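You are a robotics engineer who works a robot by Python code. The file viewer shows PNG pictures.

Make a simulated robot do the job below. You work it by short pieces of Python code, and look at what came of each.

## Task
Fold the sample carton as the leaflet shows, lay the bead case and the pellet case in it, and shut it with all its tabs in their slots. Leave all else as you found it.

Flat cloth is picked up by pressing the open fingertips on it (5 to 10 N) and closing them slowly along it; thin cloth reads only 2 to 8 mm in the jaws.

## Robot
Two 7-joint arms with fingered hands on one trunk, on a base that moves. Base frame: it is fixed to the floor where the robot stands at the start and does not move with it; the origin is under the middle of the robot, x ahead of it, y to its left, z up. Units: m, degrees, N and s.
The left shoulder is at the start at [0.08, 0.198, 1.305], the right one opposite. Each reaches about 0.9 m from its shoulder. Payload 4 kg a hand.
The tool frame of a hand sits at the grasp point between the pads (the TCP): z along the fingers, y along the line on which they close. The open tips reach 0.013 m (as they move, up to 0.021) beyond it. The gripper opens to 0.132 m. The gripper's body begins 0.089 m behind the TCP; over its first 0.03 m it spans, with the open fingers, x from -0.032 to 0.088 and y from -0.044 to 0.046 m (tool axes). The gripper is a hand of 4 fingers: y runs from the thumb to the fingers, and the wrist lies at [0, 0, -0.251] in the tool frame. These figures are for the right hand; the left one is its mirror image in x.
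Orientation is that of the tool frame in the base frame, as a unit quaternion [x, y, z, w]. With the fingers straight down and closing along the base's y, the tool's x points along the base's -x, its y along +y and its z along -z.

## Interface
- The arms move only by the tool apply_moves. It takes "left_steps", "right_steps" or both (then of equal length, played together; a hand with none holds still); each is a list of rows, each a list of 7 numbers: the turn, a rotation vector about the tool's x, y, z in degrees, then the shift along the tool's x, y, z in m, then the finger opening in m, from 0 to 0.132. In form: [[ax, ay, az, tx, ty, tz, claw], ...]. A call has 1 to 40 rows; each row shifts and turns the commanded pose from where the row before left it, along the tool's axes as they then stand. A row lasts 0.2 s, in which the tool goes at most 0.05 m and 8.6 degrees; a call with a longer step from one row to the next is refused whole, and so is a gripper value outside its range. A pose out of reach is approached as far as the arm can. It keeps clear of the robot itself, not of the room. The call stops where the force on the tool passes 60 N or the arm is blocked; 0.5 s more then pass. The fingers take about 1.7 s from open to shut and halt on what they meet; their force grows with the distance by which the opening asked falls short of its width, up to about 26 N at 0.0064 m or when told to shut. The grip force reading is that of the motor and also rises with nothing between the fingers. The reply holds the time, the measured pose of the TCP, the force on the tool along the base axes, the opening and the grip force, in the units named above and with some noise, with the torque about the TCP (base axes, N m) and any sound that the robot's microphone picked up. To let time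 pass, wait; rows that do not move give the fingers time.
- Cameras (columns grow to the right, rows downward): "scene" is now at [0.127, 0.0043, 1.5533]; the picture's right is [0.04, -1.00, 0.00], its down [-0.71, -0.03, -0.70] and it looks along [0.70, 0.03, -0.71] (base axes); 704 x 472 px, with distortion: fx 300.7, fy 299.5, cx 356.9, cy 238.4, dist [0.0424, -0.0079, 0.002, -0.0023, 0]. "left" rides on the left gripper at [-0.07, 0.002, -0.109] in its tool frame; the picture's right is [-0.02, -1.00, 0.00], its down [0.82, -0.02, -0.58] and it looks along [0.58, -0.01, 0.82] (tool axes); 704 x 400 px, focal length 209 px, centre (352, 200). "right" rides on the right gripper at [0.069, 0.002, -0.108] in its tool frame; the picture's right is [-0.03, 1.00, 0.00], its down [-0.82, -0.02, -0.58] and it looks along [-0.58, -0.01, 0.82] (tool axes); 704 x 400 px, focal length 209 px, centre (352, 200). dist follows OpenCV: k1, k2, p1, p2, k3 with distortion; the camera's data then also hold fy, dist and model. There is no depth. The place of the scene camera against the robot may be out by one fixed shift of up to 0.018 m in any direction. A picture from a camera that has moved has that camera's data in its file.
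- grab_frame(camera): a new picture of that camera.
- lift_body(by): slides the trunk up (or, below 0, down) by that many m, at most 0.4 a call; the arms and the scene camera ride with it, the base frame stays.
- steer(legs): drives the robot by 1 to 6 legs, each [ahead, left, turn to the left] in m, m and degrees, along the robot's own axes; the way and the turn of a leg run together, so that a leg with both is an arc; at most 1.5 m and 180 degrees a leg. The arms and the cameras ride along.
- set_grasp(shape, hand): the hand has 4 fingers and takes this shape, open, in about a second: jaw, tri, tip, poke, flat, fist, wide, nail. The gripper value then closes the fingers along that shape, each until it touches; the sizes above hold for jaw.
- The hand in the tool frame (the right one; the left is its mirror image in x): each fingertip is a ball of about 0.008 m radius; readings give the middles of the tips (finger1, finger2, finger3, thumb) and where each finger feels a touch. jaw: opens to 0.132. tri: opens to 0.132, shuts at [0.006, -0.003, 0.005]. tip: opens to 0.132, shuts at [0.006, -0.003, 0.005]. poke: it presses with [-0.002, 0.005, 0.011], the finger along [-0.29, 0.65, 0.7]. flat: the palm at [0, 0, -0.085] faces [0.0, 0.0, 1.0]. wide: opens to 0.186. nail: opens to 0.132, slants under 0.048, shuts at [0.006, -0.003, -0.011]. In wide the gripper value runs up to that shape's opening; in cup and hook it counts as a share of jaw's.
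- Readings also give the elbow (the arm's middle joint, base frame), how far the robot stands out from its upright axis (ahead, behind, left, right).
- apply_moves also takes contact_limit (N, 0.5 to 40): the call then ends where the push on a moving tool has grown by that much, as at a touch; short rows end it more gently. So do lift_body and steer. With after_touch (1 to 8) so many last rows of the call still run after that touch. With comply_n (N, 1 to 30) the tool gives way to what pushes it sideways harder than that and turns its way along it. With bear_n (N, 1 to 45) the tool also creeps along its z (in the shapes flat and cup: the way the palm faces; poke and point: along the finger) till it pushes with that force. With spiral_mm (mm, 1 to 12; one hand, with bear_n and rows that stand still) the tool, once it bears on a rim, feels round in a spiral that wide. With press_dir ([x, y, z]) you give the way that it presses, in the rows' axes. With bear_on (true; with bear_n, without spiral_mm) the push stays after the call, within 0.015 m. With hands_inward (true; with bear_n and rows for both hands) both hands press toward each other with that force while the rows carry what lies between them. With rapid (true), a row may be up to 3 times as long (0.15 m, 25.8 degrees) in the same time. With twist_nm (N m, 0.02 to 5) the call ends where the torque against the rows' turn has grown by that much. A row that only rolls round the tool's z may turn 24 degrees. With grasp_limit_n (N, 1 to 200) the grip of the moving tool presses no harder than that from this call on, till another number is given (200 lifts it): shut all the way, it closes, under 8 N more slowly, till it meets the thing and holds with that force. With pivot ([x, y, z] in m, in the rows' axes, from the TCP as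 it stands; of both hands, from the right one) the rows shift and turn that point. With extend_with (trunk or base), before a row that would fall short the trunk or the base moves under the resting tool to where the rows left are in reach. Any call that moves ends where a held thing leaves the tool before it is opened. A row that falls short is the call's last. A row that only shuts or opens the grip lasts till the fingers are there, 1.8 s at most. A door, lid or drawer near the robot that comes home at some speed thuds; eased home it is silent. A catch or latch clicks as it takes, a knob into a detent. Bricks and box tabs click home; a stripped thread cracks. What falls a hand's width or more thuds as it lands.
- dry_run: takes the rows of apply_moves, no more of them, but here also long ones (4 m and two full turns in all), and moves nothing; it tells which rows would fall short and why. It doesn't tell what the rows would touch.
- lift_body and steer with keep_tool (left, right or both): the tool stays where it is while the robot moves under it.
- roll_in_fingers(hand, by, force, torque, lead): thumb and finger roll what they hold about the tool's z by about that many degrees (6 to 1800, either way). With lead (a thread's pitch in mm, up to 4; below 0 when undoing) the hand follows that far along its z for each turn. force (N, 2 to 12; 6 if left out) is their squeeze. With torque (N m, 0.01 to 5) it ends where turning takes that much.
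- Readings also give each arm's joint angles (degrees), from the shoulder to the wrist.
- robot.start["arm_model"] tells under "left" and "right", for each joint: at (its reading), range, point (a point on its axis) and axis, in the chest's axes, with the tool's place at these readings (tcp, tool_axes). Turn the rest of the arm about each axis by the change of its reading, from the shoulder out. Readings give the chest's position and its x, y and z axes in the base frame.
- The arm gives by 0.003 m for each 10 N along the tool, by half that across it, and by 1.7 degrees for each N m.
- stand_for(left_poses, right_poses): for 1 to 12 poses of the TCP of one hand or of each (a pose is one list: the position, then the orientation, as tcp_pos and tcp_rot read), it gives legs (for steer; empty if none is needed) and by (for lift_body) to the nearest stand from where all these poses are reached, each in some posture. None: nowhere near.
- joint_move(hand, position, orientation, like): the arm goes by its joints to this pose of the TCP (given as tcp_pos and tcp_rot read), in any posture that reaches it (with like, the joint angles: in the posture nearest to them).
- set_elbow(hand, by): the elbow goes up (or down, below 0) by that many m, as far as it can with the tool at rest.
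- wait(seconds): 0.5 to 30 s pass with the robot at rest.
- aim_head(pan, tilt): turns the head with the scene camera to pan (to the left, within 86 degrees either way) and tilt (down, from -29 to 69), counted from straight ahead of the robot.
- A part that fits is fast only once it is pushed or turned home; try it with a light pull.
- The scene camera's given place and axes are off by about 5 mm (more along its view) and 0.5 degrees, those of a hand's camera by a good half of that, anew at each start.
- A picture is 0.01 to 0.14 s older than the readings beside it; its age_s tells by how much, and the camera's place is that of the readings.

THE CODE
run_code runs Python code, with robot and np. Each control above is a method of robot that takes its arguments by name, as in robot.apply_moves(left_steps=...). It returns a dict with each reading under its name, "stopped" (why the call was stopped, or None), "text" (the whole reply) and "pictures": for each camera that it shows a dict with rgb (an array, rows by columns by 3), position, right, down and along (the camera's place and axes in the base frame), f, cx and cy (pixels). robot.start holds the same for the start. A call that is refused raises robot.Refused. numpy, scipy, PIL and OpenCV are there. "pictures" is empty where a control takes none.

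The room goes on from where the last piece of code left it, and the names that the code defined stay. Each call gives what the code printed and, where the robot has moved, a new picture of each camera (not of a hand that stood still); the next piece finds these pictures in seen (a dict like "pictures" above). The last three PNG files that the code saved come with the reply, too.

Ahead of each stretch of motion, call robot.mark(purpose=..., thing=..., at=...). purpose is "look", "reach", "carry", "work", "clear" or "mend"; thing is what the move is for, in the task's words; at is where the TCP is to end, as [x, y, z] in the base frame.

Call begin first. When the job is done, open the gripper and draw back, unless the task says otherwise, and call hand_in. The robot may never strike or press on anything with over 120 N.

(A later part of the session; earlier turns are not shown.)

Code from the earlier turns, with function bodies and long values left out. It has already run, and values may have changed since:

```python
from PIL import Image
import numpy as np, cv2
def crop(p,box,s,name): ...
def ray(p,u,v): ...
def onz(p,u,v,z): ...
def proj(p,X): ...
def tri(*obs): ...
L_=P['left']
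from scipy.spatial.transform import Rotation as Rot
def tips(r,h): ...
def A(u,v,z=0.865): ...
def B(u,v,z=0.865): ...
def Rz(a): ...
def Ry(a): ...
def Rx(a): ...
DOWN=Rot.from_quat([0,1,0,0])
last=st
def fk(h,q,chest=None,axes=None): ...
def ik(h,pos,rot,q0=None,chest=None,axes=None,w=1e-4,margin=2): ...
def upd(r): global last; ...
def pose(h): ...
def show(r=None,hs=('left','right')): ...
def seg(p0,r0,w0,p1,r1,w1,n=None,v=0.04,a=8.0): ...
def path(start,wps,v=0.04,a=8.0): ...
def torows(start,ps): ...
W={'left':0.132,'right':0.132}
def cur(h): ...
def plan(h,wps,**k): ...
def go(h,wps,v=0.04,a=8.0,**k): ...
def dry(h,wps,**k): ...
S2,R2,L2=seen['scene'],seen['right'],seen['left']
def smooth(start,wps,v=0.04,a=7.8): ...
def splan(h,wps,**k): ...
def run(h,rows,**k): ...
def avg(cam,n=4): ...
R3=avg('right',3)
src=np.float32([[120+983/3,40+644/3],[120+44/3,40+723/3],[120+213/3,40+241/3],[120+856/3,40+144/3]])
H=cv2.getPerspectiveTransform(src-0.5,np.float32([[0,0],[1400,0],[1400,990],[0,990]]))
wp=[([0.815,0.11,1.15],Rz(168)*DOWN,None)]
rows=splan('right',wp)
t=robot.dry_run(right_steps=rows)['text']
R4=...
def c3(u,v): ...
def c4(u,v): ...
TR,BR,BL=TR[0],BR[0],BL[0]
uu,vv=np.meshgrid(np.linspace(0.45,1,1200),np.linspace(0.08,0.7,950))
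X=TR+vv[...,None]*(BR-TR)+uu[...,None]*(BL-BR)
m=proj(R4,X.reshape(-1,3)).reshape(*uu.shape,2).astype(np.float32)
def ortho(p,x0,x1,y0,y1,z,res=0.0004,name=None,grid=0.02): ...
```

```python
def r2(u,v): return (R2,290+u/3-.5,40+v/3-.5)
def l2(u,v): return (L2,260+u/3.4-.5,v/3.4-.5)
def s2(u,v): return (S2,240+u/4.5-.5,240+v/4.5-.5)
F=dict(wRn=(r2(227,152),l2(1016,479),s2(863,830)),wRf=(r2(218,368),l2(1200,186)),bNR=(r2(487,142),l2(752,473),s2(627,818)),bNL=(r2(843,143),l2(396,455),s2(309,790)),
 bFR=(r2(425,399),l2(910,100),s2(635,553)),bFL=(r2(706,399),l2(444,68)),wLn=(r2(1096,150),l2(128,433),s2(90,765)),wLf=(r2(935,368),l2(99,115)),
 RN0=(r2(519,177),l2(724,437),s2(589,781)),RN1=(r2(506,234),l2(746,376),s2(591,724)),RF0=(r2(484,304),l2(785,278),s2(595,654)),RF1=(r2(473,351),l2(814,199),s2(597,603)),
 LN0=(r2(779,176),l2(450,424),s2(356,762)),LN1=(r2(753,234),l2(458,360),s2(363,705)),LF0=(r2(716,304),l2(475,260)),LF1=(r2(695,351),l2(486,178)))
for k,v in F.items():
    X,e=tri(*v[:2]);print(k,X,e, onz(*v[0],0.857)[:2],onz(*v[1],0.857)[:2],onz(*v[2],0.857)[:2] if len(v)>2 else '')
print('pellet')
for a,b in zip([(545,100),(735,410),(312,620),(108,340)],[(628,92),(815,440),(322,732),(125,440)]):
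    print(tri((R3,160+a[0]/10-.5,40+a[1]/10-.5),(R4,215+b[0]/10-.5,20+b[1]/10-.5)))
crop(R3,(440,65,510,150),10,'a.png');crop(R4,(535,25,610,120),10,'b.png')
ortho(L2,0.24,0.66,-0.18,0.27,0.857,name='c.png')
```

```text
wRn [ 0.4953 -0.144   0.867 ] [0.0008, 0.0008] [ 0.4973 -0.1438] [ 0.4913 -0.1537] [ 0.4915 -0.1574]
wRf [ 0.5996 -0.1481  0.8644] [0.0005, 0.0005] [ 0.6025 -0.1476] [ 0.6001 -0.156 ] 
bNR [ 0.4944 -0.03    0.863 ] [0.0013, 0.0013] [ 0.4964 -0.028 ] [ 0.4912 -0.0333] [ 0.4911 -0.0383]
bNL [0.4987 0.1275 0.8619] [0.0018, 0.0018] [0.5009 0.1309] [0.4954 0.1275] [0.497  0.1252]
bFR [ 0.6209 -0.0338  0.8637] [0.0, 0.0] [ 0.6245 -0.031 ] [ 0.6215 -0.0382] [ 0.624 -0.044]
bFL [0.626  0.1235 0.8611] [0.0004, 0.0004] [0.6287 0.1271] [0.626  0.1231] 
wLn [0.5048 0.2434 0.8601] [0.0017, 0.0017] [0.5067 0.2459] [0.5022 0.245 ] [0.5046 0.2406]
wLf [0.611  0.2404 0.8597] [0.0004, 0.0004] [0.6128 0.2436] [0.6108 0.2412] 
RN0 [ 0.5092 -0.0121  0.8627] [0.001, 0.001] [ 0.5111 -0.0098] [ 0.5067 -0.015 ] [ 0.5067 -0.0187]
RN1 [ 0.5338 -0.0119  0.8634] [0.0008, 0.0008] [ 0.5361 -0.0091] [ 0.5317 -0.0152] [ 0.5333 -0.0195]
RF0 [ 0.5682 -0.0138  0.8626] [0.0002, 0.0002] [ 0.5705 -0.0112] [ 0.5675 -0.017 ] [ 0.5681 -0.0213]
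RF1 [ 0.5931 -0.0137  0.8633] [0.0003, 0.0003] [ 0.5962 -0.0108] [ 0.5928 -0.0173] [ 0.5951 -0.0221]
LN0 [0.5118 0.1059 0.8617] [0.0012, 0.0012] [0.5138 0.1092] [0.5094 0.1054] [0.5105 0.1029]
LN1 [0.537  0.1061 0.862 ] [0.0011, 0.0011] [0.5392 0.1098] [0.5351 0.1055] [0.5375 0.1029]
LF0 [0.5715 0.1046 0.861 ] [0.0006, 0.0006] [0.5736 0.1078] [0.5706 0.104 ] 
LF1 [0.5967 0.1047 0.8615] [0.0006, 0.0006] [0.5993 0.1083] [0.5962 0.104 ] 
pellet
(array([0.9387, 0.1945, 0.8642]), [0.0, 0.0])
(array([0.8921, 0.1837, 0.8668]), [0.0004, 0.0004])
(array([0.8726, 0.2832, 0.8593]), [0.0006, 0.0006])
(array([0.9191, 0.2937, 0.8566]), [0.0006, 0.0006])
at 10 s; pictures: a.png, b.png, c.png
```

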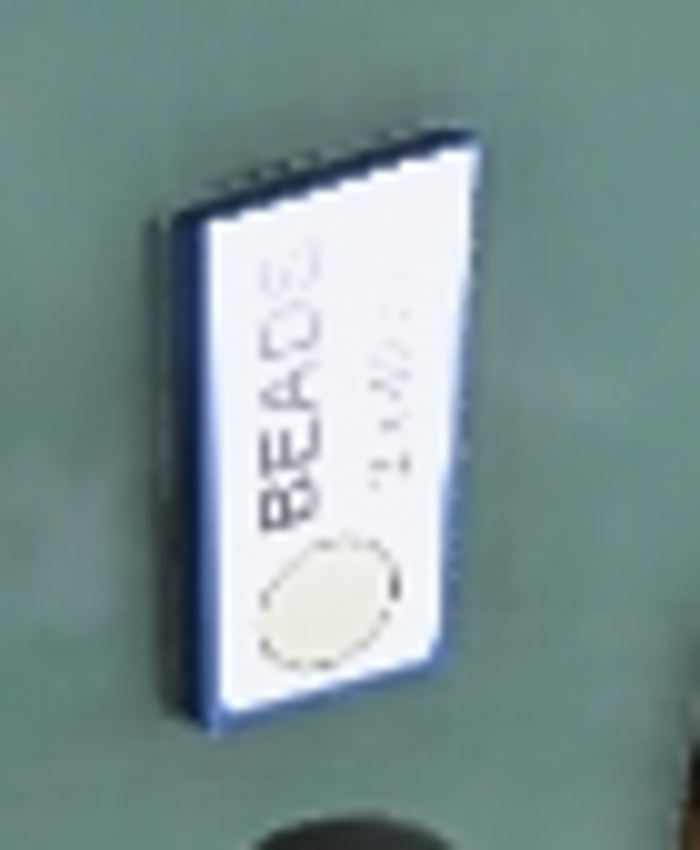

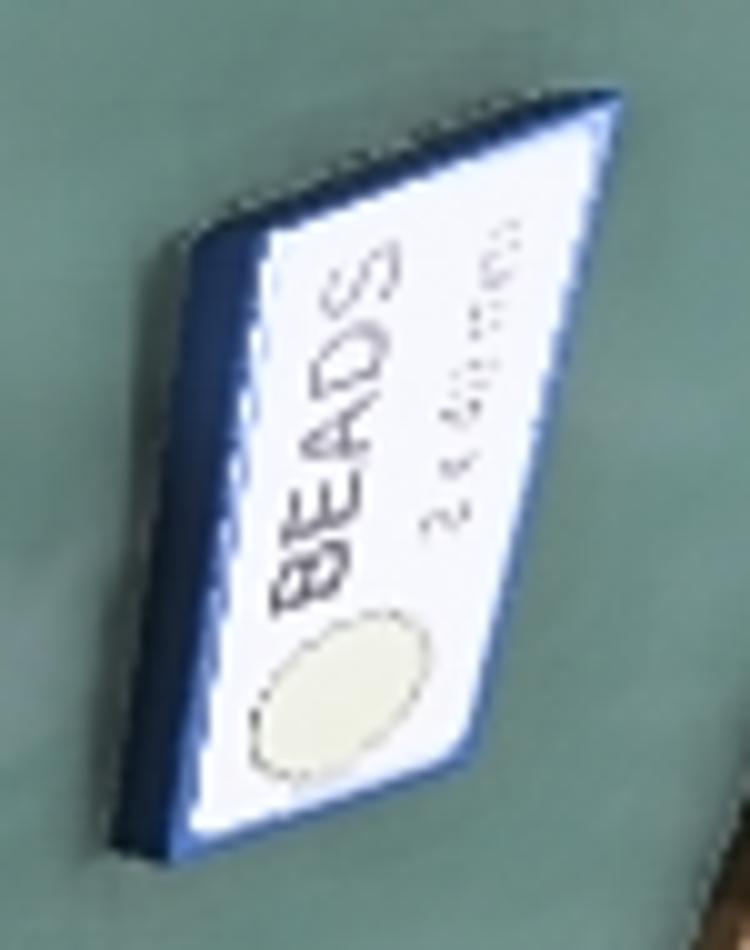

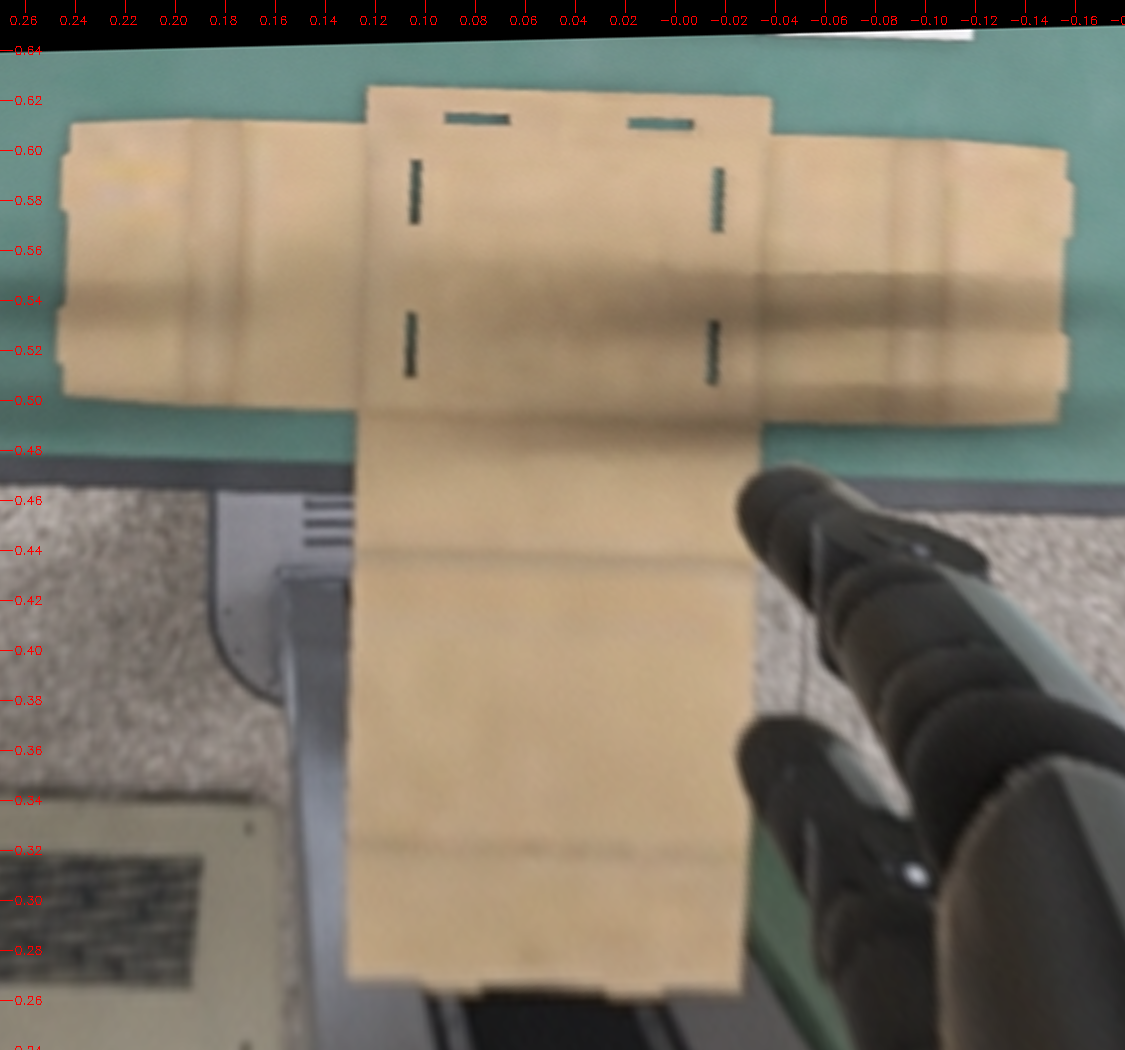

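```python
a=ortho(R2,0.43,0.66,-0.17,0.27,0.8625,res=0.00033,grid=0.01*2);b=ortho(L2,0.43,0.66,-0.17,0.27,0.8615,res=0.00033)
Image.fromarray(np.vstack([a,b])).save('a.png')
YAW=-1.65;ZT=0.860
LA,LB,LC=0.050,0.020,0.049
def chain(side,A,B,C,tg,O,yaw=YAW,ins=0.013,alpha=0):
    # side -1 right wing, +1 left wing; O = near end of the wing's base crease
    e=Rz(yaw).apply([1,0,0]);out=Rz(yaw).apply([0,side,0]);up=np.array([0,0,1.])
    d=lambda a: out*np.cos(np.radians(a))+up*np.sin(np.radians(a))
    t=d(A+B+C);P=O+LA*d(A)+LB*d(A+B)+tg*t+ins*e
    n=d(A+B+C+90);al=np.radians(alpha)
    z=np.cos(al)*e-np.sin(al)*t
    return P,Rot.from_matrix(np.stack([np.cross(n,z),n,z],1))
keys=[(0,0,0,20),(40,5,5,20),(85,12,8,20),(90,45,15,10),(90,70,30,0),(88,82,60,-12),(88,85,90,-20)]
def rollpath(side,O,tg=0.025,n=5):
    out=[]
    for k0,k1 in zip(keys,keys[1:]):
        for s in np.linspace(0,1,n,endpoint=False):
            k=np.array(k0)*(1-s)+np.array(k1)*s
            out.append(chain(side,*k[:3],tg,O,alpha=k[3]))
    out.append(chain(side,*keys[-1][:3],tg,O,alpha=keys[-1][3]));return out
OR=np.array([0.430,-0.030,ZT+0.002]);OL=np.array([0.4345,0.129,ZT+0.002])
I3=np.eye(3)
def track(h,ps,q0,ch):
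    qs=[];err=0
    for p,r in ps:
        q0,e,a=ik(h,p,r,q0,ch,I3);qs.append(q0);err=max(err,e*1000+a)
    return np.array(qs),err
import time;t0=time.time()
for bx,cz in[(-0.15,1.30),(-0.05,1.30),(-0.15,1.2)]:
  for h,side,O in(('right',-1,OR),('left',1,OL)):
    ps=rollpath(side,O,n=2);ch=[bx,0.03,cz];seen_=[]
    for sg in(1,-1):
      for j5 in(-100,100):
        qm,e,a=ik(h,*ps[6],[0,-30,40,40,j5,sg*80,0],ch,I3)
        if e>0.002 or any(np.abs(qm-s).max()<30 for s in seen_): continue
        seen_.append(qm)
        q1,e1=track(h,ps[6::-1],qm,ch);q2,e2=track(h,ps[6:],qm,ch)
        print(bx,cz,h,round(max(e1,e2),1),q1[-1].round(0),qm.round(0),q2[-1].round(0))
print(time.time()-t0)
```

```text
-0.15 1.3 right 0.0 [   8.  -17.   17.   76.  125.  -34. -111.] [-39. -30.  68.  42. -76. -57. -37.] [ -29.  -43.   93.   24.  -71.  -31. -167.]
-0.15 1.3 right 50.2 [ -9.  -6. -12. 112. 162.  24. 170.] [-39. -17.  36.  72.  82.  58.  99.] [-29. -43.  89.  29.  97.  32.  -7.]
-0.15 1.3 left 2.8 [  17.  -20.   36.   56.  124.  -49. -105.] [-32. -38.  72.  46. -83. -45. -39.] [ -20.  -48.   93.   28.  -78.  -18. -170.]
-0.15 1.3 left 59.1 [ -5.  -5. -12. 111. 162.  23. 170.] [-32. -22.  34.  79.  88.  46.  99.] [-20. -49.  93.  29. 102.  18.  -8.]
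-0.05 1.3 right 0.0 [  12.  -29.    9.   93.  126.  -40. -110.] [-52. -46.  70.  57. -69. -73. -32.] [ -41.  -64.   88.   51.  -65.  -45. -162.]
-0.05 1.3 right 52.3 [-10. -22. -12. 125. 162.  22. 170.] [-52. -32.  40.  82.  75.  74.  96.] [-41. -59.  77.  61.  96.  46. -12.]
-0.05 1.3 left 5.4 [ 25. -31.  22.  82. 120. -58. -97.] [-44. -55.  71.  64. -76. -60. -35.] [ -31.  -64.   77.   64.  -69.  -31. -170.]
-0.05 1.3 left 62.2 [ -7. -21. -12. 124. 162.  21. 170.] [-44. -38.  37.  90.  80.  60. 100.] [-29. -64.  75.  68. 105.  30. -16.]
-0.15 1.2 right 19.4 [  8. -34.  43.  80.  99. -30. -83.] [-39. -41.  90.  42. -67. -58. -51.] [ -33.  -49.   93.   41.  -64.  -41. -170.]
-0.15 1.2 right 42.2 [ -9.  -6. -12. 126. 162.  35. 170.] [-39. -21.  46.  82.  93.  63.  77.] [-29. -50.  93.  50. 120.  42. -40.]
-0.15 1.2 left 24.0 [ 17. -34.  55.  65. 106. -45. -84.] [-32. -51.  93.  48. -70. -45. -56.] [ -23.  -55.   93.   45.  -76.  -24. -170.]
-0.15 1.2 left 54.0 [ -6.  -5. -12. 125. 162.  34. 170.] [-32. -26.  45.  89. 104.  52.  74.] [-20. -55.  93.  55. 138.  32. -55.]
23.678481101989746
at 10 s; pictures: a.png
```

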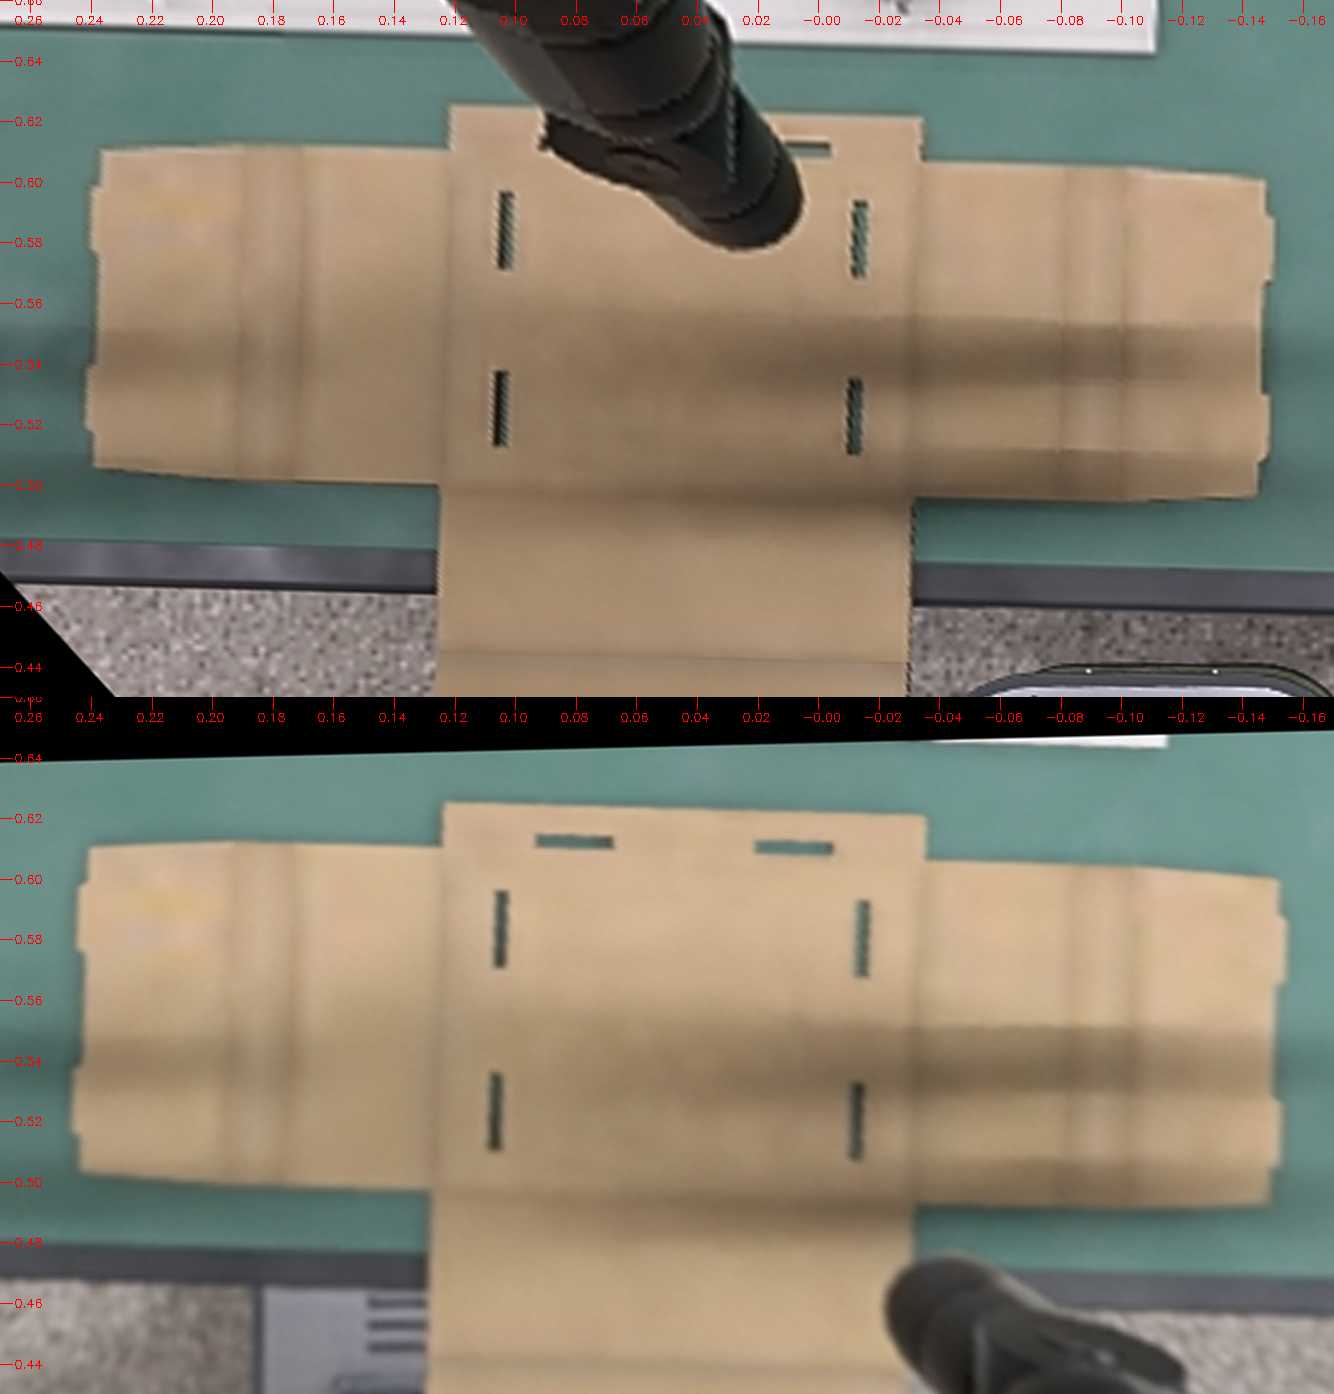

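```python
robot.mark(purpose='clear',thing='leaflet',at=[0.80,0.0,1.19])
run('right',splan('right',[([0.80,0.0,1.19],Ry(-8)*Rz(150)*DOWN,None)]));show(hs=['right'])
upd(robot.set_grasp(shape='tip',hand='right'));print(last['text'])
LA,LB,LC=0.049,0.020,0.046
for bx,cz in[(-0.12,1.40),(-0.06,1.40),(-0.1,1.43)]:
  for h,side,O in(('right',-1,OR),('left',1,OL)):
    ps=rollpath(side,O,n=2);ch=[bx,0.04,cz];seen_=[]
    for sg in(1,-1):
        qm,e,a=ik(h,*ps[6],[-30,-10,20,40,sg*60,sg*80,0],ch,I3)
        q1,e1=track(h,ps[6::-1],qm,ch);q2,e2=track(h,ps[6:],qm,ch)
        print(bx,cz,h,round(max(e1,e2),1),q1[-1].round(0),qm.round(0),q2[-1].round(0))
```

```text
t 11.6 stopped None base [0.1682, -0.0029, -0.1] chest [0.1733, 0.0004, 1.4057]
right pos [0.801, -0.0007, 1.1903] x [ 0.86 -0.5   0.12] z [ 0.14  0.   -0.99] F [-0.4, 0.2, -0.5] w 0.132 gf 0.2 q [-20.9, 37.5, 53.1, 30.7, 115.0, 150.3, -102.5]
right joints allow a turn about the tool's z of: [280.0, -80.0]
t: 12.5
left_tcp_pos: [0.5235, 0.1653, 1.0652]
left_tcp_rot: [0.0, 1.0, -0.001, 0.0]
left_ft_force: [0.5, -0.2, 0.3]
left_wrist_torque: [0.04, -0.03, -0.02]
left_grip_width: 0.1318
left_grasp_force: 0.0
left_shape: jaw
left_fingertips: [[-0.0183, 0.0736, 0.0053], [0.018, 0.0738, 0.0043], [0.0183, -0.0744, 0.0055], [-0.0177, -0.0733, 0.0054]]
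left_joint angles: [-7.0, -57.6, 93.6, 82.4, 104.8, 165.0, -158.2]
left_elbow: [0.2343, 0.2007, 1.2014]
right_tcp_pos: [0.7998, -0.0006, 1.1891]
right_tcp_rot: [0.964, -0.258, 0.065, -0.016]
right_ft_force: [0.5, 0.8, 0.0]
right_wrist_torque: [-0.02, 0.0, 0.0]
right_grip_width: 0.132
right_grasp_force: 0.1
right_shape: tip
right_fingertips: [[0.0179, 0.074, 0.0049], [-0.0183, 0.0739, 0.0048], [-0.0178, -0.0741, 0.0054], [0.0181, -0.0745, 0.0057]]
right_joint angles: [-20.9, 37.9, 53.0, 30.1, 114.7, 150.5, -102.7]
right_elbow: [0.5025, -0.0997, 1.3104]
trunk travel left (down, up): [-0.812, 0.028]
robot x, y, heading: [0.1682, -0.0029, -0.1]
stands out: [0.699, 0.275, 0.275, 0.284]
chest position: [0.1744, 0.0008, 1.4068]
chest axes: [[1.0, -0.0008, -0.0022], [0.0008, 1.0, -0.0007], [0.0022, 0.0007, 1.0]]
head pan, tilt: [2.5, 45.5]
-0.12 1.4 right 59.0 [ -7.  -8. -12.  99. 162.  12. 170.] [-41. -10.  18.  67.  68.  60. 119.] [-30. -32.  60.  39.  81.  32.  11.]
-0.12 1.4 right 0.0 [ 11. -16.  37.  27. -55.  58.  12.] [-41. -17.  35.  53. -82. -61. -24.] [ -30.  -35.   78.   15.  -98.  -33. -134.]
-0.12 1.4 left 63.1 [ -5.  -6. -12.  97. 162.  10. 170.] [-36. -13.  17.  71.  68.  51. 122.] [-24. -37.  69.  32.  69.  23.  25.]
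-0.12 1.4 left 0.0 [ 17. -10.  42.  11. -66.  68.  11.] [-36. -21.  35.  57. -88. -52. -26.] [ -24.  -38.   80.   15. -114.  -25. -127.]
-0.06 1.4 right 59.7 [ -8. -17. -12. 106. 162.  10. 170.] [-49. -18.  20.  73.  68.  70. 115.] [-38. -40.  53.  56.  85.  40.   5.]
-0.06 1.4 right 0.0 [ 14. -27.  34.  43. -60.  59.  16.] [-49. -25.  36.  61. -76. -70. -23.] [ -38.  -47.   76.   32.  -87.  -40. -139.]
-0.06 1.4 left 64.1 [ -6. -15. -12. 105. 162.  10. 170.] [-44. -22.  19.  77.  68.  60. 119.] [-30. -46.  62.  50.  78.  29.  15.]
-0.06 1.4 left 0.0 [ 22. -25.  45.  25. -72.  69.  16.] [-44. -30.  36.  64. -82. -61. -24.] [ -31.  -51.   80.   30. -102.  -31. -133.]
-0.1 1.43 right 61.2 [ -7.  -9. -12.  95. 162.   7. 170.] [-44.  -9.  15.  63.  64.  64. 124.] [-32. -30.  51.  42.  75.  34.  17.]
-0.1 1.43 right 0.0 [ 12.  -8.  17.  36. -56.  61.  10.] [-44. -15.  30.  51. -84. -65. -17.] [ -32.  -33.   71.   16. -101.  -37. -127.]
-0.1 1.43 left 64.6 [ -5.  -7. -12.  93. 162.   6. 170.] [-39. -13.  15.  67.  63.  55. 129.] [-26. -34.  57.  38.  65.  25.  29.]
-0.1 1.43 left 0.0 [ 18.  -4.  24.  21. -67.  71.   9.] [-39. -19.  31.  54. -91. -56. -18.] [ -26.  -36.   72.   19. -116.  -28. -122.]
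at 13 s; pictures: scene, right
```

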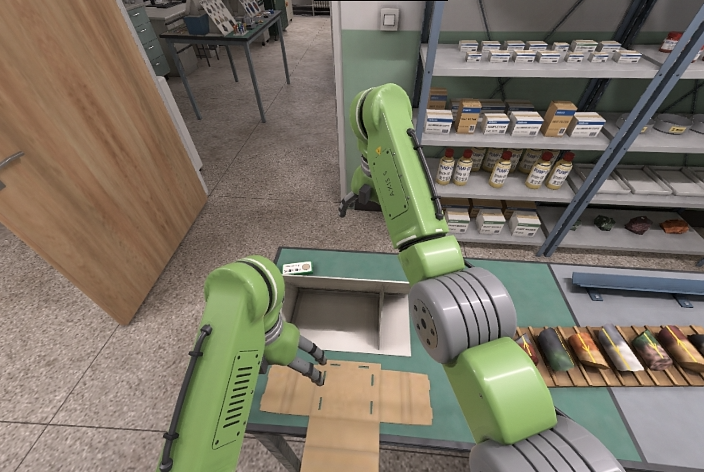

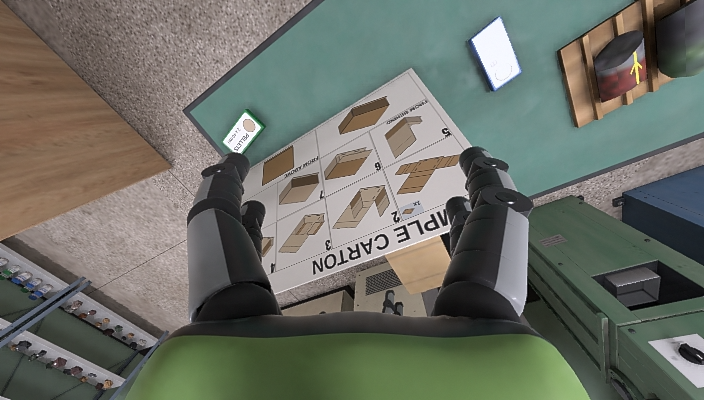

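```python
print(tri((L_,264,209),(L2,276,220)),tri((L_,335,231),(L2,335,241)),tri((L_,316,325),(L2,322,316)))
for u,v in[(100,210),(260,200),(300,202),(340,203)]: print('L',u,v,onz(L_,u,v,0))
for u,v in[(100,222),(280,211),(340,213)]: print('L2',u,v,onz(L2,u,v,0))
crop(L_,(230,90,704,400),2.8,'a.png');crop(L2,(230,130,704,400),2.8,'b.png');crop(seen['right'],(280,180,704,400),3,'c.png')
```

```text
(array([-0.3084,  0.6383,  0.1422]), [0.0025, 0.0025]) (array([-0.2633,  0.2335,  0.3579]), [0.0058, 0.0058]) (array([-0.1617,  0.249 ,  0.8126]), [0.0043, 0.0043])
L 100 210 [-0.4568  1.7775  0.    ]
L 260 200 [-0.3515  0.7228  0.    ]
L 300 202 [-0.3609  0.4739  0.    ]
L 340 203 [-0.3626  0.2214  0.    ]
L2 100 222 [-0.4806  2.0085  0.    ]
L2 280 211 [-0.3449  0.6565  0.    ]
L2 340 213 [-0.3531  0.2289  0.    ]
at 13 s; pictures: a.png, b.png, c.png
```

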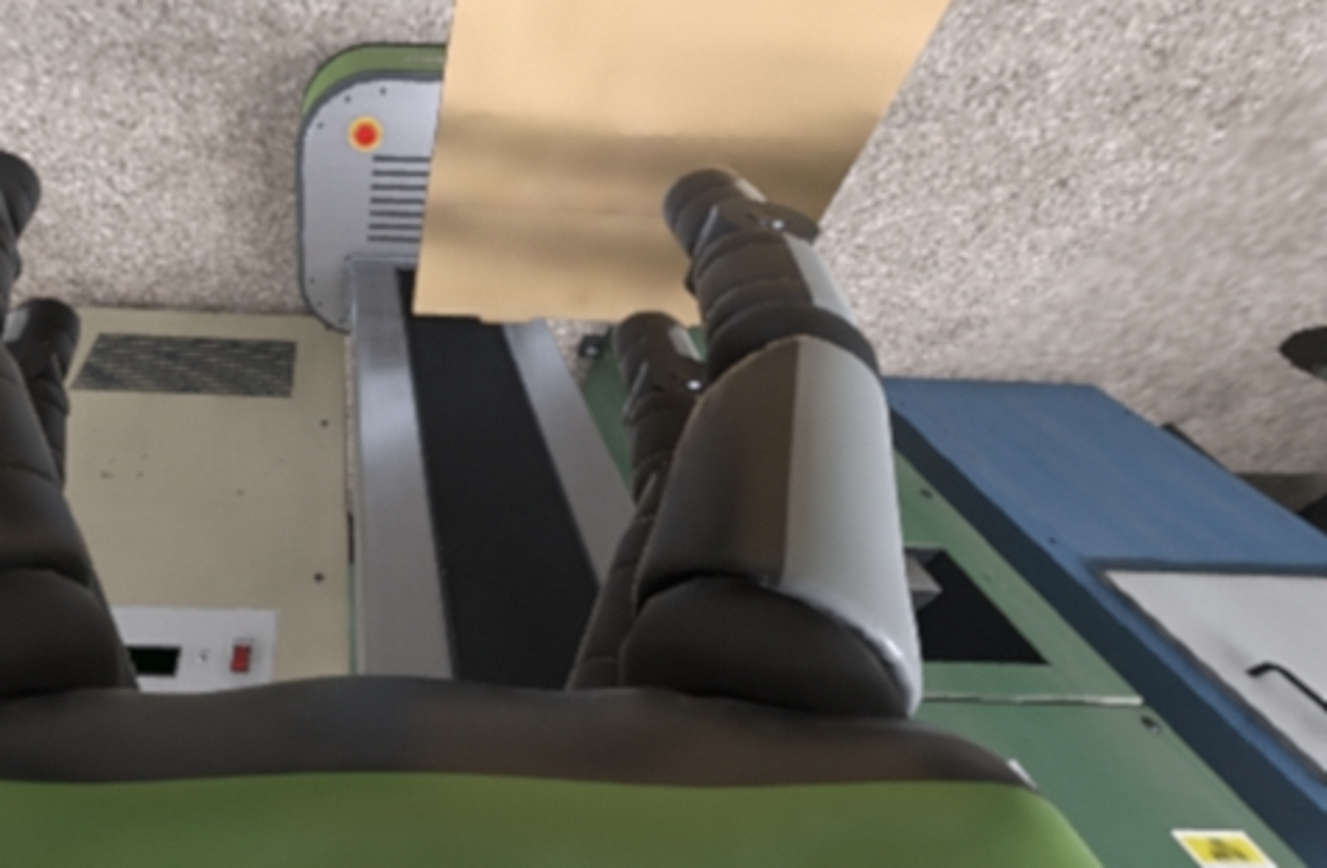

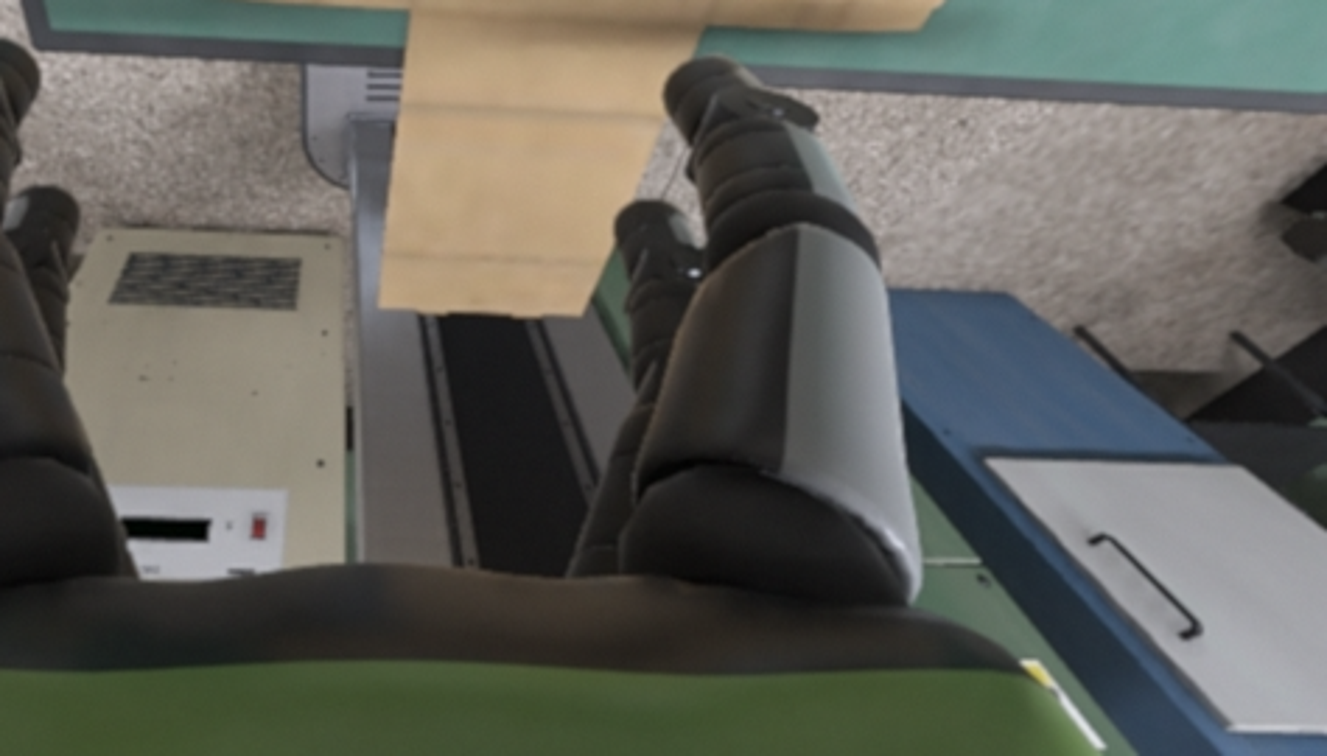

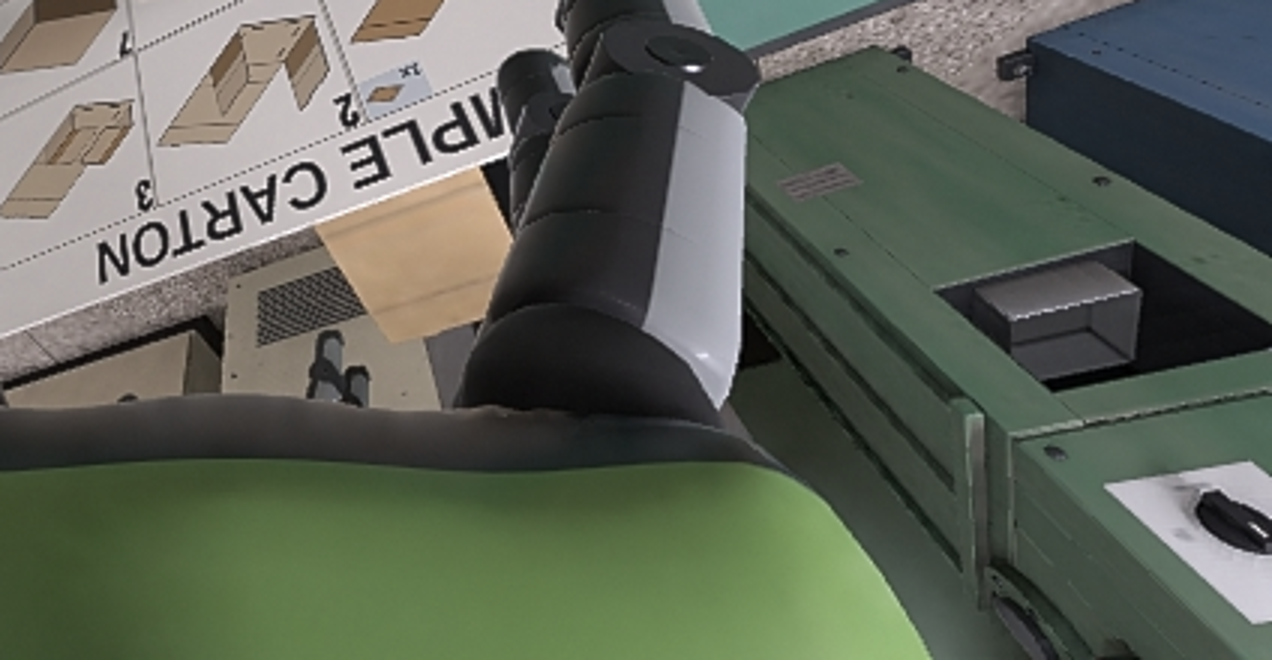

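```python
for bx,by,cz in[(0,0.0,1.40),(0,0.04,1.43)]:
  for h,side,O in(('right',-1,OR),('left',1,OL)):
    ps=rollpath(side,O,n=2);ch=[bx,by,cz]
    qm,e,a=ik(h,*ps[6],[-40,-30,40,60,-70,-70,-20],ch,I3)
    q1,e1=track(h,ps[6::-1],qm,ch);q2,e2=track(h,ps[6:],qm,ch)
    print(bx,by,cz,h,round(max(e1,e2),1))
    for q in list(q1[::-2])+list(q2[2::2]): 
        pts=fk(h,q,ch,I3)[2];print('   ',q.round(0),pts[2].round(2),pts[3].round(2),pts[5].round(2))
```

```text
0 0.0 1.4 right 0.0
    [  3. -21.  -3.  77. -45.  49.  12.] [ 0.02 -0.19  1.24] [-0.02 -0.19  1.08] [ 0.2  -0.2   0.86]
    [-22. -40.  14. 102. -84. -12.  44.] [-0.02 -0.24  1.27] [-0.06 -0.26  1.11] [ 0.2  -0.15  0.99]
    [-57. -41.  45.  79. -51. -75.   3.] [ 0.02 -0.29  1.27] [ 0.05 -0.25  1.11] [0.21 0.   1.04]
    [-64. -26.  39.  58. -64. -88. -16.] [ 0.05 -0.26  1.25] [ 0.08 -0.2   1.09] [0.2  0.05 0.96]
    [-62. -26.  39.  48. -81. -80. -45.] [ 0.04 -0.26  1.25] [ 0.08 -0.2   1.09] [0.19 0.02 0.91]
    [-56. -41.  54.  47. -87. -59. -92.] [ 0.02 -0.29  1.27] [ 0.06 -0.23  1.12] [ 0.2  -0.02  0.94]
    [ -55.  -49.   72.   39.  -71.  -58. -137.] [ 0.01 -0.3   1.29] [ 0.06 -0.22  1.15] [ 0.21 -0.01  0.97]
0 0.0 1.4 left 0.1
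    [  41.  -15.    1.   69.  129.  -80. -106.] [0.05 0.17 1.24] [0.04 0.17 1.07] [0.22 0.32 0.86]
    [  24.  -36.   11.  102.   94.  -44. -129.] [-0.01  0.16  1.26] [-0.05  0.14  1.1 ] [0.21 0.26 0.99]
    [-34. -57.  47.  88. -63. -43. -10.] [-0.04  0.28  1.31] [-0.03  0.27  1.14] [0.21 0.11 1.04]
    [-49. -44.  41.  71. -81. -66. -19.] [0.   0.28 1.28] [0.02 0.26 1.11] [0.2  0.06 0.96]
    [ -42.  -42.   39.   61. -106.  -58.  -41.] [-0.    0.27  1.27] [0.02 0.25 1.1 ] [0.2  0.09 0.91]
    [ -27.  -52.   49.   61. -132.  -32.  -74.] [-0.04  0.26  1.3 ] [-0.01  0.24  1.13] [0.2  0.14 0.94]
    [ -29.  -64.   73.   49. -105.  -29. -131.] [-0.05  0.27  1.33] [0.   0.24 1.17] [0.21 0.12 0.97]
0 0.04 1.43 right 0.0
    [ 21. -19.   3.  62. -67.  66.  15.] [ 0.03 -0.14  1.27] [ 0.02 -0.13  1.1 ] [ 0.2  -0.2   0.86]
    [ -5. -40.  14.  95. -52.   9.  -3.] [-0.03 -0.17  1.3 ] [-0.07 -0.17  1.13] [ 0.2  -0.15  0.99]
    [-51. -44.  42.  79. -57. -66.   5.] [ 0.01 -0.25  1.31] [ 0.03 -0.22  1.14] [0.21 0.   1.04]
    [-60. -28.  36.  58. -70. -83. -12.] [ 0.04 -0.23  1.28] [ 0.07 -0.18  1.12] [0.2  0.05 0.96]
    [-57. -27.  35.  47. -87. -77. -39.] [ 0.04 -0.22  1.28] [ 0.07 -0.17  1.12] [0.19 0.02 0.91]
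    [-49. -41.  50.  45. -99. -55. -84.] [ 0.01 -0.24  1.3 ] [ 0.05 -0.19  1.14] [ 0.2  -0.02  0.94]
    [ -49.  -50.   70.   35.  -83.  -52. -129.] [-0.01 -0.25  1.32] [ 0.05 -0.19  1.18] [ 0.21 -0.01  0.97]
0 0.04 1.43 left 0.0
    [ 30. -20.  17.  48. -81.  75.  17.] [0.03 0.21 1.27] [0.05 0.22 1.1 ] [0.22 0.32 0.86]
    [  9. -48.  35.  80. -81.  27.  11.] [-0.04  0.22  1.32] [-0.05  0.22  1.15] [0.22 0.26 0.99]
    [-44. -48.  43.  81. -62. -54.  -0.] [-0.01  0.32  1.32] [0.01 0.31 1.15] [0.21 0.11 1.04]
    [-56. -33.  37.  61. -77. -75. -13.] [0.03 0.31 1.29] [0.05 0.28 1.12] [0.2  0.06 0.96]
    [-51. -31.  35.  51. -97. -69. -38.] [0.02 0.31 1.29] [0.05 0.27 1.12] [0.2  0.09 0.91]
    [ -40.  -44.   48.   49. -115.  -45.  -79.] [-0.01  0.31  1.31] [0.03 0.28 1.14] [0.2  0.14 0.94]
    [ -41.  -55.   73.   35.  -97.  -42. -126.] [-0.02  0.33  1.33] [0.04 0.27 1.18] [0.21 0.12 0.97]
at 13 s; pictures: none, as the robot has not moved
```

```python
keys=[(0,0,0,3),(40,5,5,3),(85,12,8,2),(90,45,15,0),(90,70,30,-6),(88,82,55,-15),(88,85,85,-20)]
for bx,by,cz in[(0,0.04,1.43),(0,0.04,1.38)]:
  for h,side,O in(('right',-1,OR),('left',1,OL)):
   for q0 in([-40,-30,40,60,-70,-70,-20],[-40,-30,40,60,70,70,110]):
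    ps=rollpath(side,O,n=2);ch=[bx,by,cz]
    qm,e,a=ik(h,*ps[6],q0,ch,I3)
    q1,e1=track(h,ps[6::-1],qm,ch);q2,e2=track(h,ps[6:],qm,ch)
    print(bx,by,cz,h,round(max(e1,e2),1))
    if max(e1,e2)<3:
      for q in list(q1[::-1])+list(q2[2::2]): 
        pts=fk(h,q,ch,I3)[2];print('   ',q.round(0),pts[2].round(2),pts[3].round(2),pts[5].round(2))
```

```text
0 0.04 1.43 right 7.7
0 0.04 1.43 right 67.7
0 0.04 1.43 left 19.0
0 0.04 1.43 left 62.8
0 0.04 1.38 right 1.5
    [ -15.  -21.  -12.   89. -144.  -42.  170.] [ 0.02 -0.17  1.22] [-0.04 -0.19  1.06] [ 0.19 -0.13  0.86]
    [ -18.  -37.   13.   86. -137.  -36.  135.] [-0.02 -0.19  1.25] [-0.05 -0.2   1.08] [ 0.19 -0.12  0.9 ]
    [ -28.  -43.   21.   89. -113.  -39.   90.] [-0.02 -0.21  1.26] [-0.05 -0.22  1.09] [ 0.19 -0.1   0.94]
    [-41. -46.  30.  87. -93. -52.  51.] [-0.01 -0.24  1.26] [-0.02 -0.24  1.09] [ 0.19 -0.06  0.96]
    [-51. -43.  36.  80. -83. -64.  22.] [ 0.01 -0.25  1.26] [ 0.02 -0.24  1.09] [ 0.19 -0.02  0.96]
    [-55. -41.  38.  74. -82. -69.   3.] [ 0.02 -0.25  1.25] [ 0.03 -0.22  1.08] [0.19 0.   0.95]
    [-56. -39.  40.  68. -83. -71. -16.] [ 0.02 -0.25  1.25] [ 0.04 -0.21  1.08] [0.19 0.01 0.94]
    [-53. -41.  44.  61. -93. -62. -50.] [ 0.01 -0.25  1.25] [ 0.04 -0.21  1.09] [ 0.19 -0.01  0.92]
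    [-46. -53.  58.  57. -97. -45. -91.] [-0.01 -0.25  1.28] [ 0.02 -0.22  1.11] [ 0.2  -0.03  0.94]
    [ -48.  -61.   77.   45.  -79.  -48. -134.] [-0.02 -0.27  1.3 ] [ 0.04 -0.2   1.15] [ 0.21 -0.02  0.97]
0 0.04 1.38 right 62.5
0 0.04 1.38 left 14.0
0 0.04 1.38 left 58.3
at 13 s; pictures: none, as the robot has not moved
```

```python
robot.mark(purpose='reach',thing='sample carton',at=[0.63,0.04,1.19])
upd(robot.steer(legs=[[-0.165,0.045,0]]));show()
upd(robot.aim_head(pan=0,tilt=62))
def lean(h,deg_out=15,deg_fwd=0,yaw=YAW):
    s=1 if h=='left' else -1
    return Rz(yaw)*Ry(-deg_fwd)*Rx(-s*deg_out)*DOWN
def both(wl,wr,v=0.04,a=7.8):
    sl,sr=cur('left'),cur('right')
    n=max(len(smooth(sl,wl,v,a)),len(smooth(sr,wr,v,a)))
    def fit(s,w):
        for f in np.linspace(1,0.02,200):
            ps=smooth(s,w,v*f,a*f)
            if len(ps)>=n: break
        while len(ps)>n: ps.pop(len(ps)//2)
        while len(ps)<n: ps.append(ps[-1])
        return torows(s,ps)
    return fit(sl,wl),fit(sr,wr)
def run2(rl,rr,**k):
    r=upd(robot.apply_moves(left_steps=rl,right_steps=rr,**k));W['left']=rl[-1][6];W['right']=rr[-1][6];return r
print(lean('left').apply([0,0,1]))
q0=np.array(last['right_joint angles'])
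pg,rg=chain(-1,0,0,0,0.028,OR,ins=-0.05,alpha=3);rg=Rx(-22)*rg
q1,e,a=ik('right',pg+[0,0,0.01],rg,[-18,-37,13,86,-137,-36,135]);print(q1,e,a)
for s in np.linspace(0,1,11):
    p,Rm,pts=fk('right',q0+(q1-q0)*s);print(round(s,1),p,Rm[:,2].round(2),Rm[:,0].round(2),pts[5])
```

```text
t 14.6 stopped None base [0.0038, 0.0472, -0.0] chest [0.0056, 0.0463, 1.4077]
left pos [0.3573, 0.211, 1.0647] x [-1. -0. -0.] z [ 0. -0. -1.] F [-0.1, -0.6, -0.8] w 0.1318 gf 0.0 q [-7.0, -57.5, 93.6, 82.3, 104.8, 165.0, -158.2]
right pos [0.6349, 0.0468, 1.1917] x [ 0.86 -0.5   0.12] z [ 0.14  0.   -0.99] F [0.3, 0.5, 0.0] w 0.132 gf 0.1 q [-20.9, 38.0, 52.9, 30.2, 114.8, 150.4, -102.6]
[-0.0075 -0.2587 -0.9659]
[ -27.691   -36.1562    5.4429   77.7615 -128.4591  -56.8508  147.4539] 3.229993772746871e-06 0.001213501839796435
0.0 [0.6349 0.0447 1.1901] [ 0.14 -0.   -0.99] [ 0.86 -0.5   0.12] [0.601  0.045  1.4391]
0.1 [ 0.6778 -0.0963  1.1661] [ 0.31 -0.59 -0.75] [ 0.5  -0.57  0.65] [0.5989 0.0512 1.3536]
0.2 [ 0.6911 -0.1705  1.223 ] [ 0.43 -0.89 -0.18] [ 0.1  -0.16  0.98] [0.5839 0.0521 1.269 ]
0.3 [ 0.6928 -0.1377  1.2891] [ 0.54 -0.74  0.4 ] [-0.25  0.31  0.91] [0.5562 0.0472 1.1876]
0.4 [ 0.6864 -0.025   1.2869] [ 0.67 -0.25  0.7 ] [-0.5   0.54  0.68] [0.5169 0.0366 1.1119]
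0.5 [0.6626 0.092  1.1845] [0.78 0.29 0.56] [-0.61  0.58  0.54] [0.4671 0.0202 1.0438]
0.6 [0.6146 0.1388 1.0168] [0.82 0.56 0.12] [-0.54  0.68  0.5 ] [ 0.4086 -0.0016  0.9854]
0.7 [0.5507 0.0897 0.8604] [ 0.83  0.47 -0.31] [-0.37  0.87  0.34] [ 0.3431 -0.0284  0.9383]
0.8 [ 0.4886 -0.0167  0.7823] [ 0.86  0.17 -0.48] [-0.17  0.98  0.04] [ 0.2727 -0.0596  0.9036]
0.9 [ 0.4363 -0.1071  0.7987] [ 0.94 -0.05 -0.33] [-0.03  0.97 -0.24] [ 0.1996 -0.0941  0.8821]
1.0 [ 0.3772 -0.1255  0.872 ] [ 1.    0.02 -0.01] [-0.02  0.93 -0.37] [ 0.126  -0.1311  0.8742]
at 16 s; pictures: scene, right, left
```

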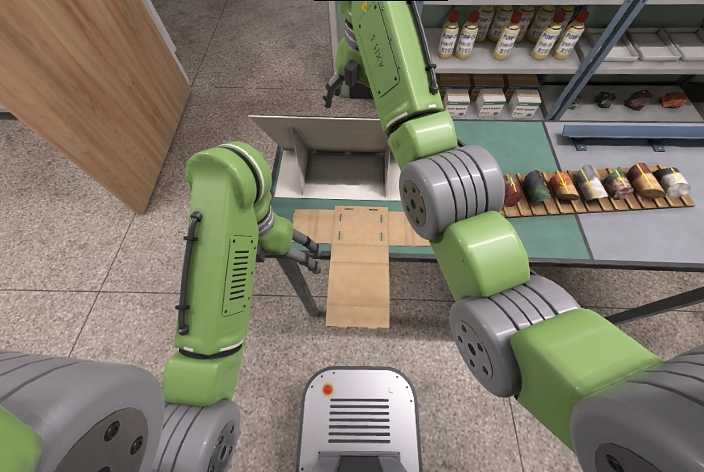

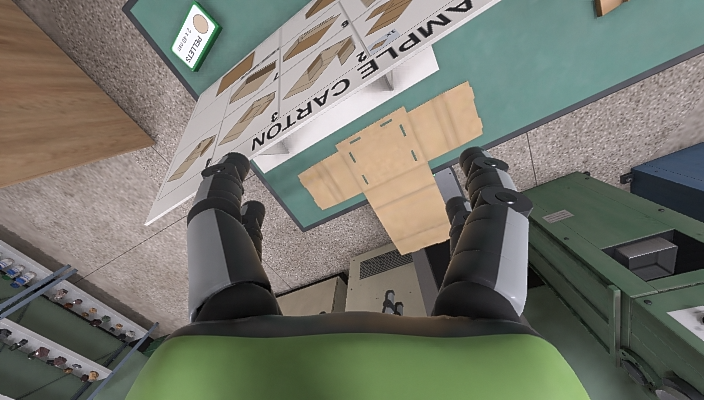

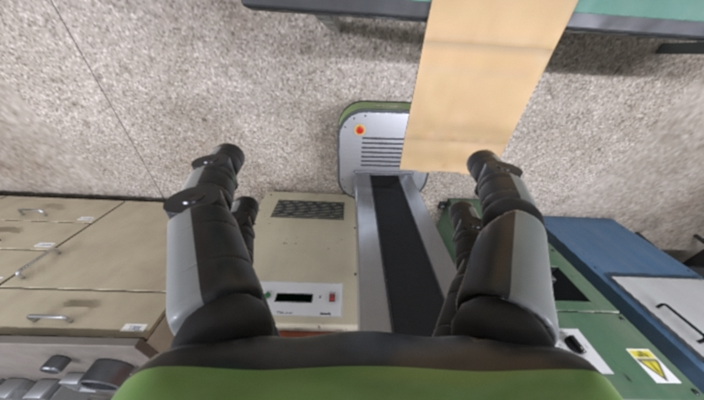

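```python
def frame(z,x):
    z=np.array(z,float);z/=np.linalg.norm(z);x=np.array(x,float);x-=z*(x@z);x/=np.linalg.norm(x)
    return Rot.from_matrix(np.stack([x,np.cross(z,x),z],1))
wr=[([0.55,-0.12,1.14],frame([0.5,-0.1,-0.85],[1,0,0.5]),0.09),([0.47,-0.24,1.02],frame([0.87,-0.1,-0.45],[0.3,0.5,0.7]),0.036)]
wl=[([0.47,0.15,0.99],lean('left',8),0.06),([0.570,0.085,0.905],lean('left',15),0.0)]
rl,rr=both(wl,wr);print(len(rl));t=robot.dry_run(left_steps=rl,right_steps=rr)['text'];print(t)
if 'fall short' not in t:
    robot.mark(purpose='reach',thing='sample carton',at=[0.570,0.085,0.905])
    run2(rl,rr);show();print(last['right_fingertips'],last['left_fingertips'])
```

```text
11
right hand would fall short: row 11 (row 11: joint 5 at its end (1 is at the shoulder); short by 0.034 m and 8.0 degrees; the last pose is in reach with the trunk moved by -0.1 m; with extend_with the robot looks for a place from which the rows are in reach)
left fingertips at the last pose, as now bent (base frame): [[0.589, 0.153, 0.882], [0.553, 0.154, 0.882], [0.549, 0.011, 0.92], [0.584, 0.01, 0.92]]
right fingertips at the last pose, as now bent (base frame): [[0.492, -0.293, 1.069], [0.477, -0.312, 1.043], [0.451, -0.189, 0.966], [0.466, -0.169, 0.992]]
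at 16 s; pictures: scene
```

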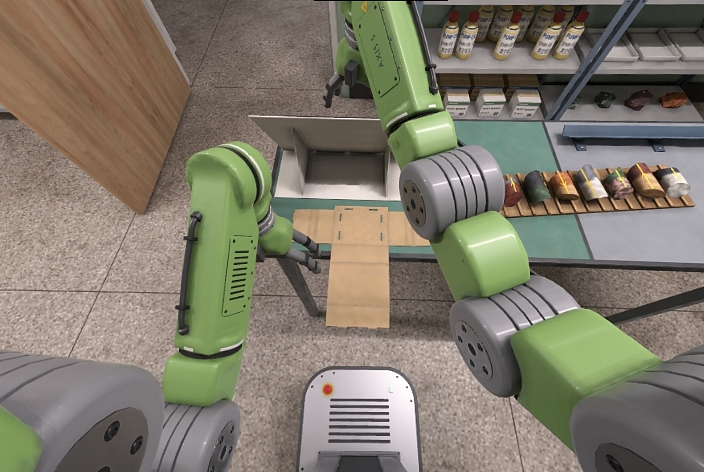

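```python
for zz in([0.8,-0.25,-0.55],[0.8,0.1,-0.6],[0.7,-0.1,-0.7]):
    wr=[([0.55,-0.12,1.14],frame([0.45,-0.1,-0.87],[1,0,0.5]),0.09),([0.47,-0.25,1.02],frame(zz,[0.5,0.4,0.7]),0.036)]
    rl,rr=both(wl,wr);t=robot.dry_run(left_steps=rl,right_steps=rr)['text'];print(zz,t.split('\n')[0])
    if 'fall short' not in t: break
if 'fall short' not in t:
    robot.mark(purpose='reach',thing='sample carton',at=[0.570,0.085,0.905])
    run2(rl,rr);show();print(last['right_fingertips'],last['left_fingertips'])
```

```text
[0.8, -0.25, -0.55] right hand would fall short: row 10 (row 10: the arm would meet the robot's body; short by 0.01 m and 2.0 degrees; the last pose is in reach with the trunk moved by -0.05 m; with extend_with the robot looks for a place from which the rows are in reach)
[0.8, 0.1, -0.6] right hand would fall short: row 9, 10 (row 9: joint 5 at its end (1 is at the shoulder); short by 0.016 m and 3.0 degrees; another posture of the arm reaches the last pose; with extend_with the robot looks for a place from which the rows are in reach)
[0.7, -0.1, -0.7] every row is in reach
t 18.5 stopped stopped in row 10 (right hand): the arm was blocked (arm near the robot's body); the commanded pose is now the measured one base [0.004, 0.0471, -0.0] chest [0.0074, 0.0456, 1.4056]
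left pos [0.5309, 0.1088, 0.9408] x [-1.    0.03  0.  ] z [-0.01 -0.21 -0.98] F [0.3, -0.3, 0.4] w 0.0105 gf 0.1 q [-10.4, -2.1, 52.4, 52.2, 148.5, 124.7, -122.3]
right pos [0.498, -0.2047, 1.0738] x [0.78 0.26 0.57] z [ 0.61 -0.12 -0.78] F [-0.8, -0.4, 1.1] w 0.0409 gf 8.8 q [5.4, -44.8, 66.8, 99.2, 146.3, 99.4, -139.6]
left joints allow a turn about the tool's z of: [50.0, -300.0]
right joints allow a turn about the tool's z of: [320.0, -30.0]
stops so far: 1
stopped in row 10 (right hand): the arm was blocked (arm near the robot's body); the commanded pose is now the measured one
[[0.0176, 0.0279, 0.0051], [-0.0182, 0.0281, 0.005], [-0.0181, -0.0275, 0.0049], [0.0179, -0.0286, 0.0051]] [[-0.0185, 0.0124, 0.0046], [0.0184, 0.0117, 0.0051], [0.0174, -0.0118, 0.0043], [-0.0179, -0.015, 0.005]]
at 19 s; pictures: scene, right, left
```

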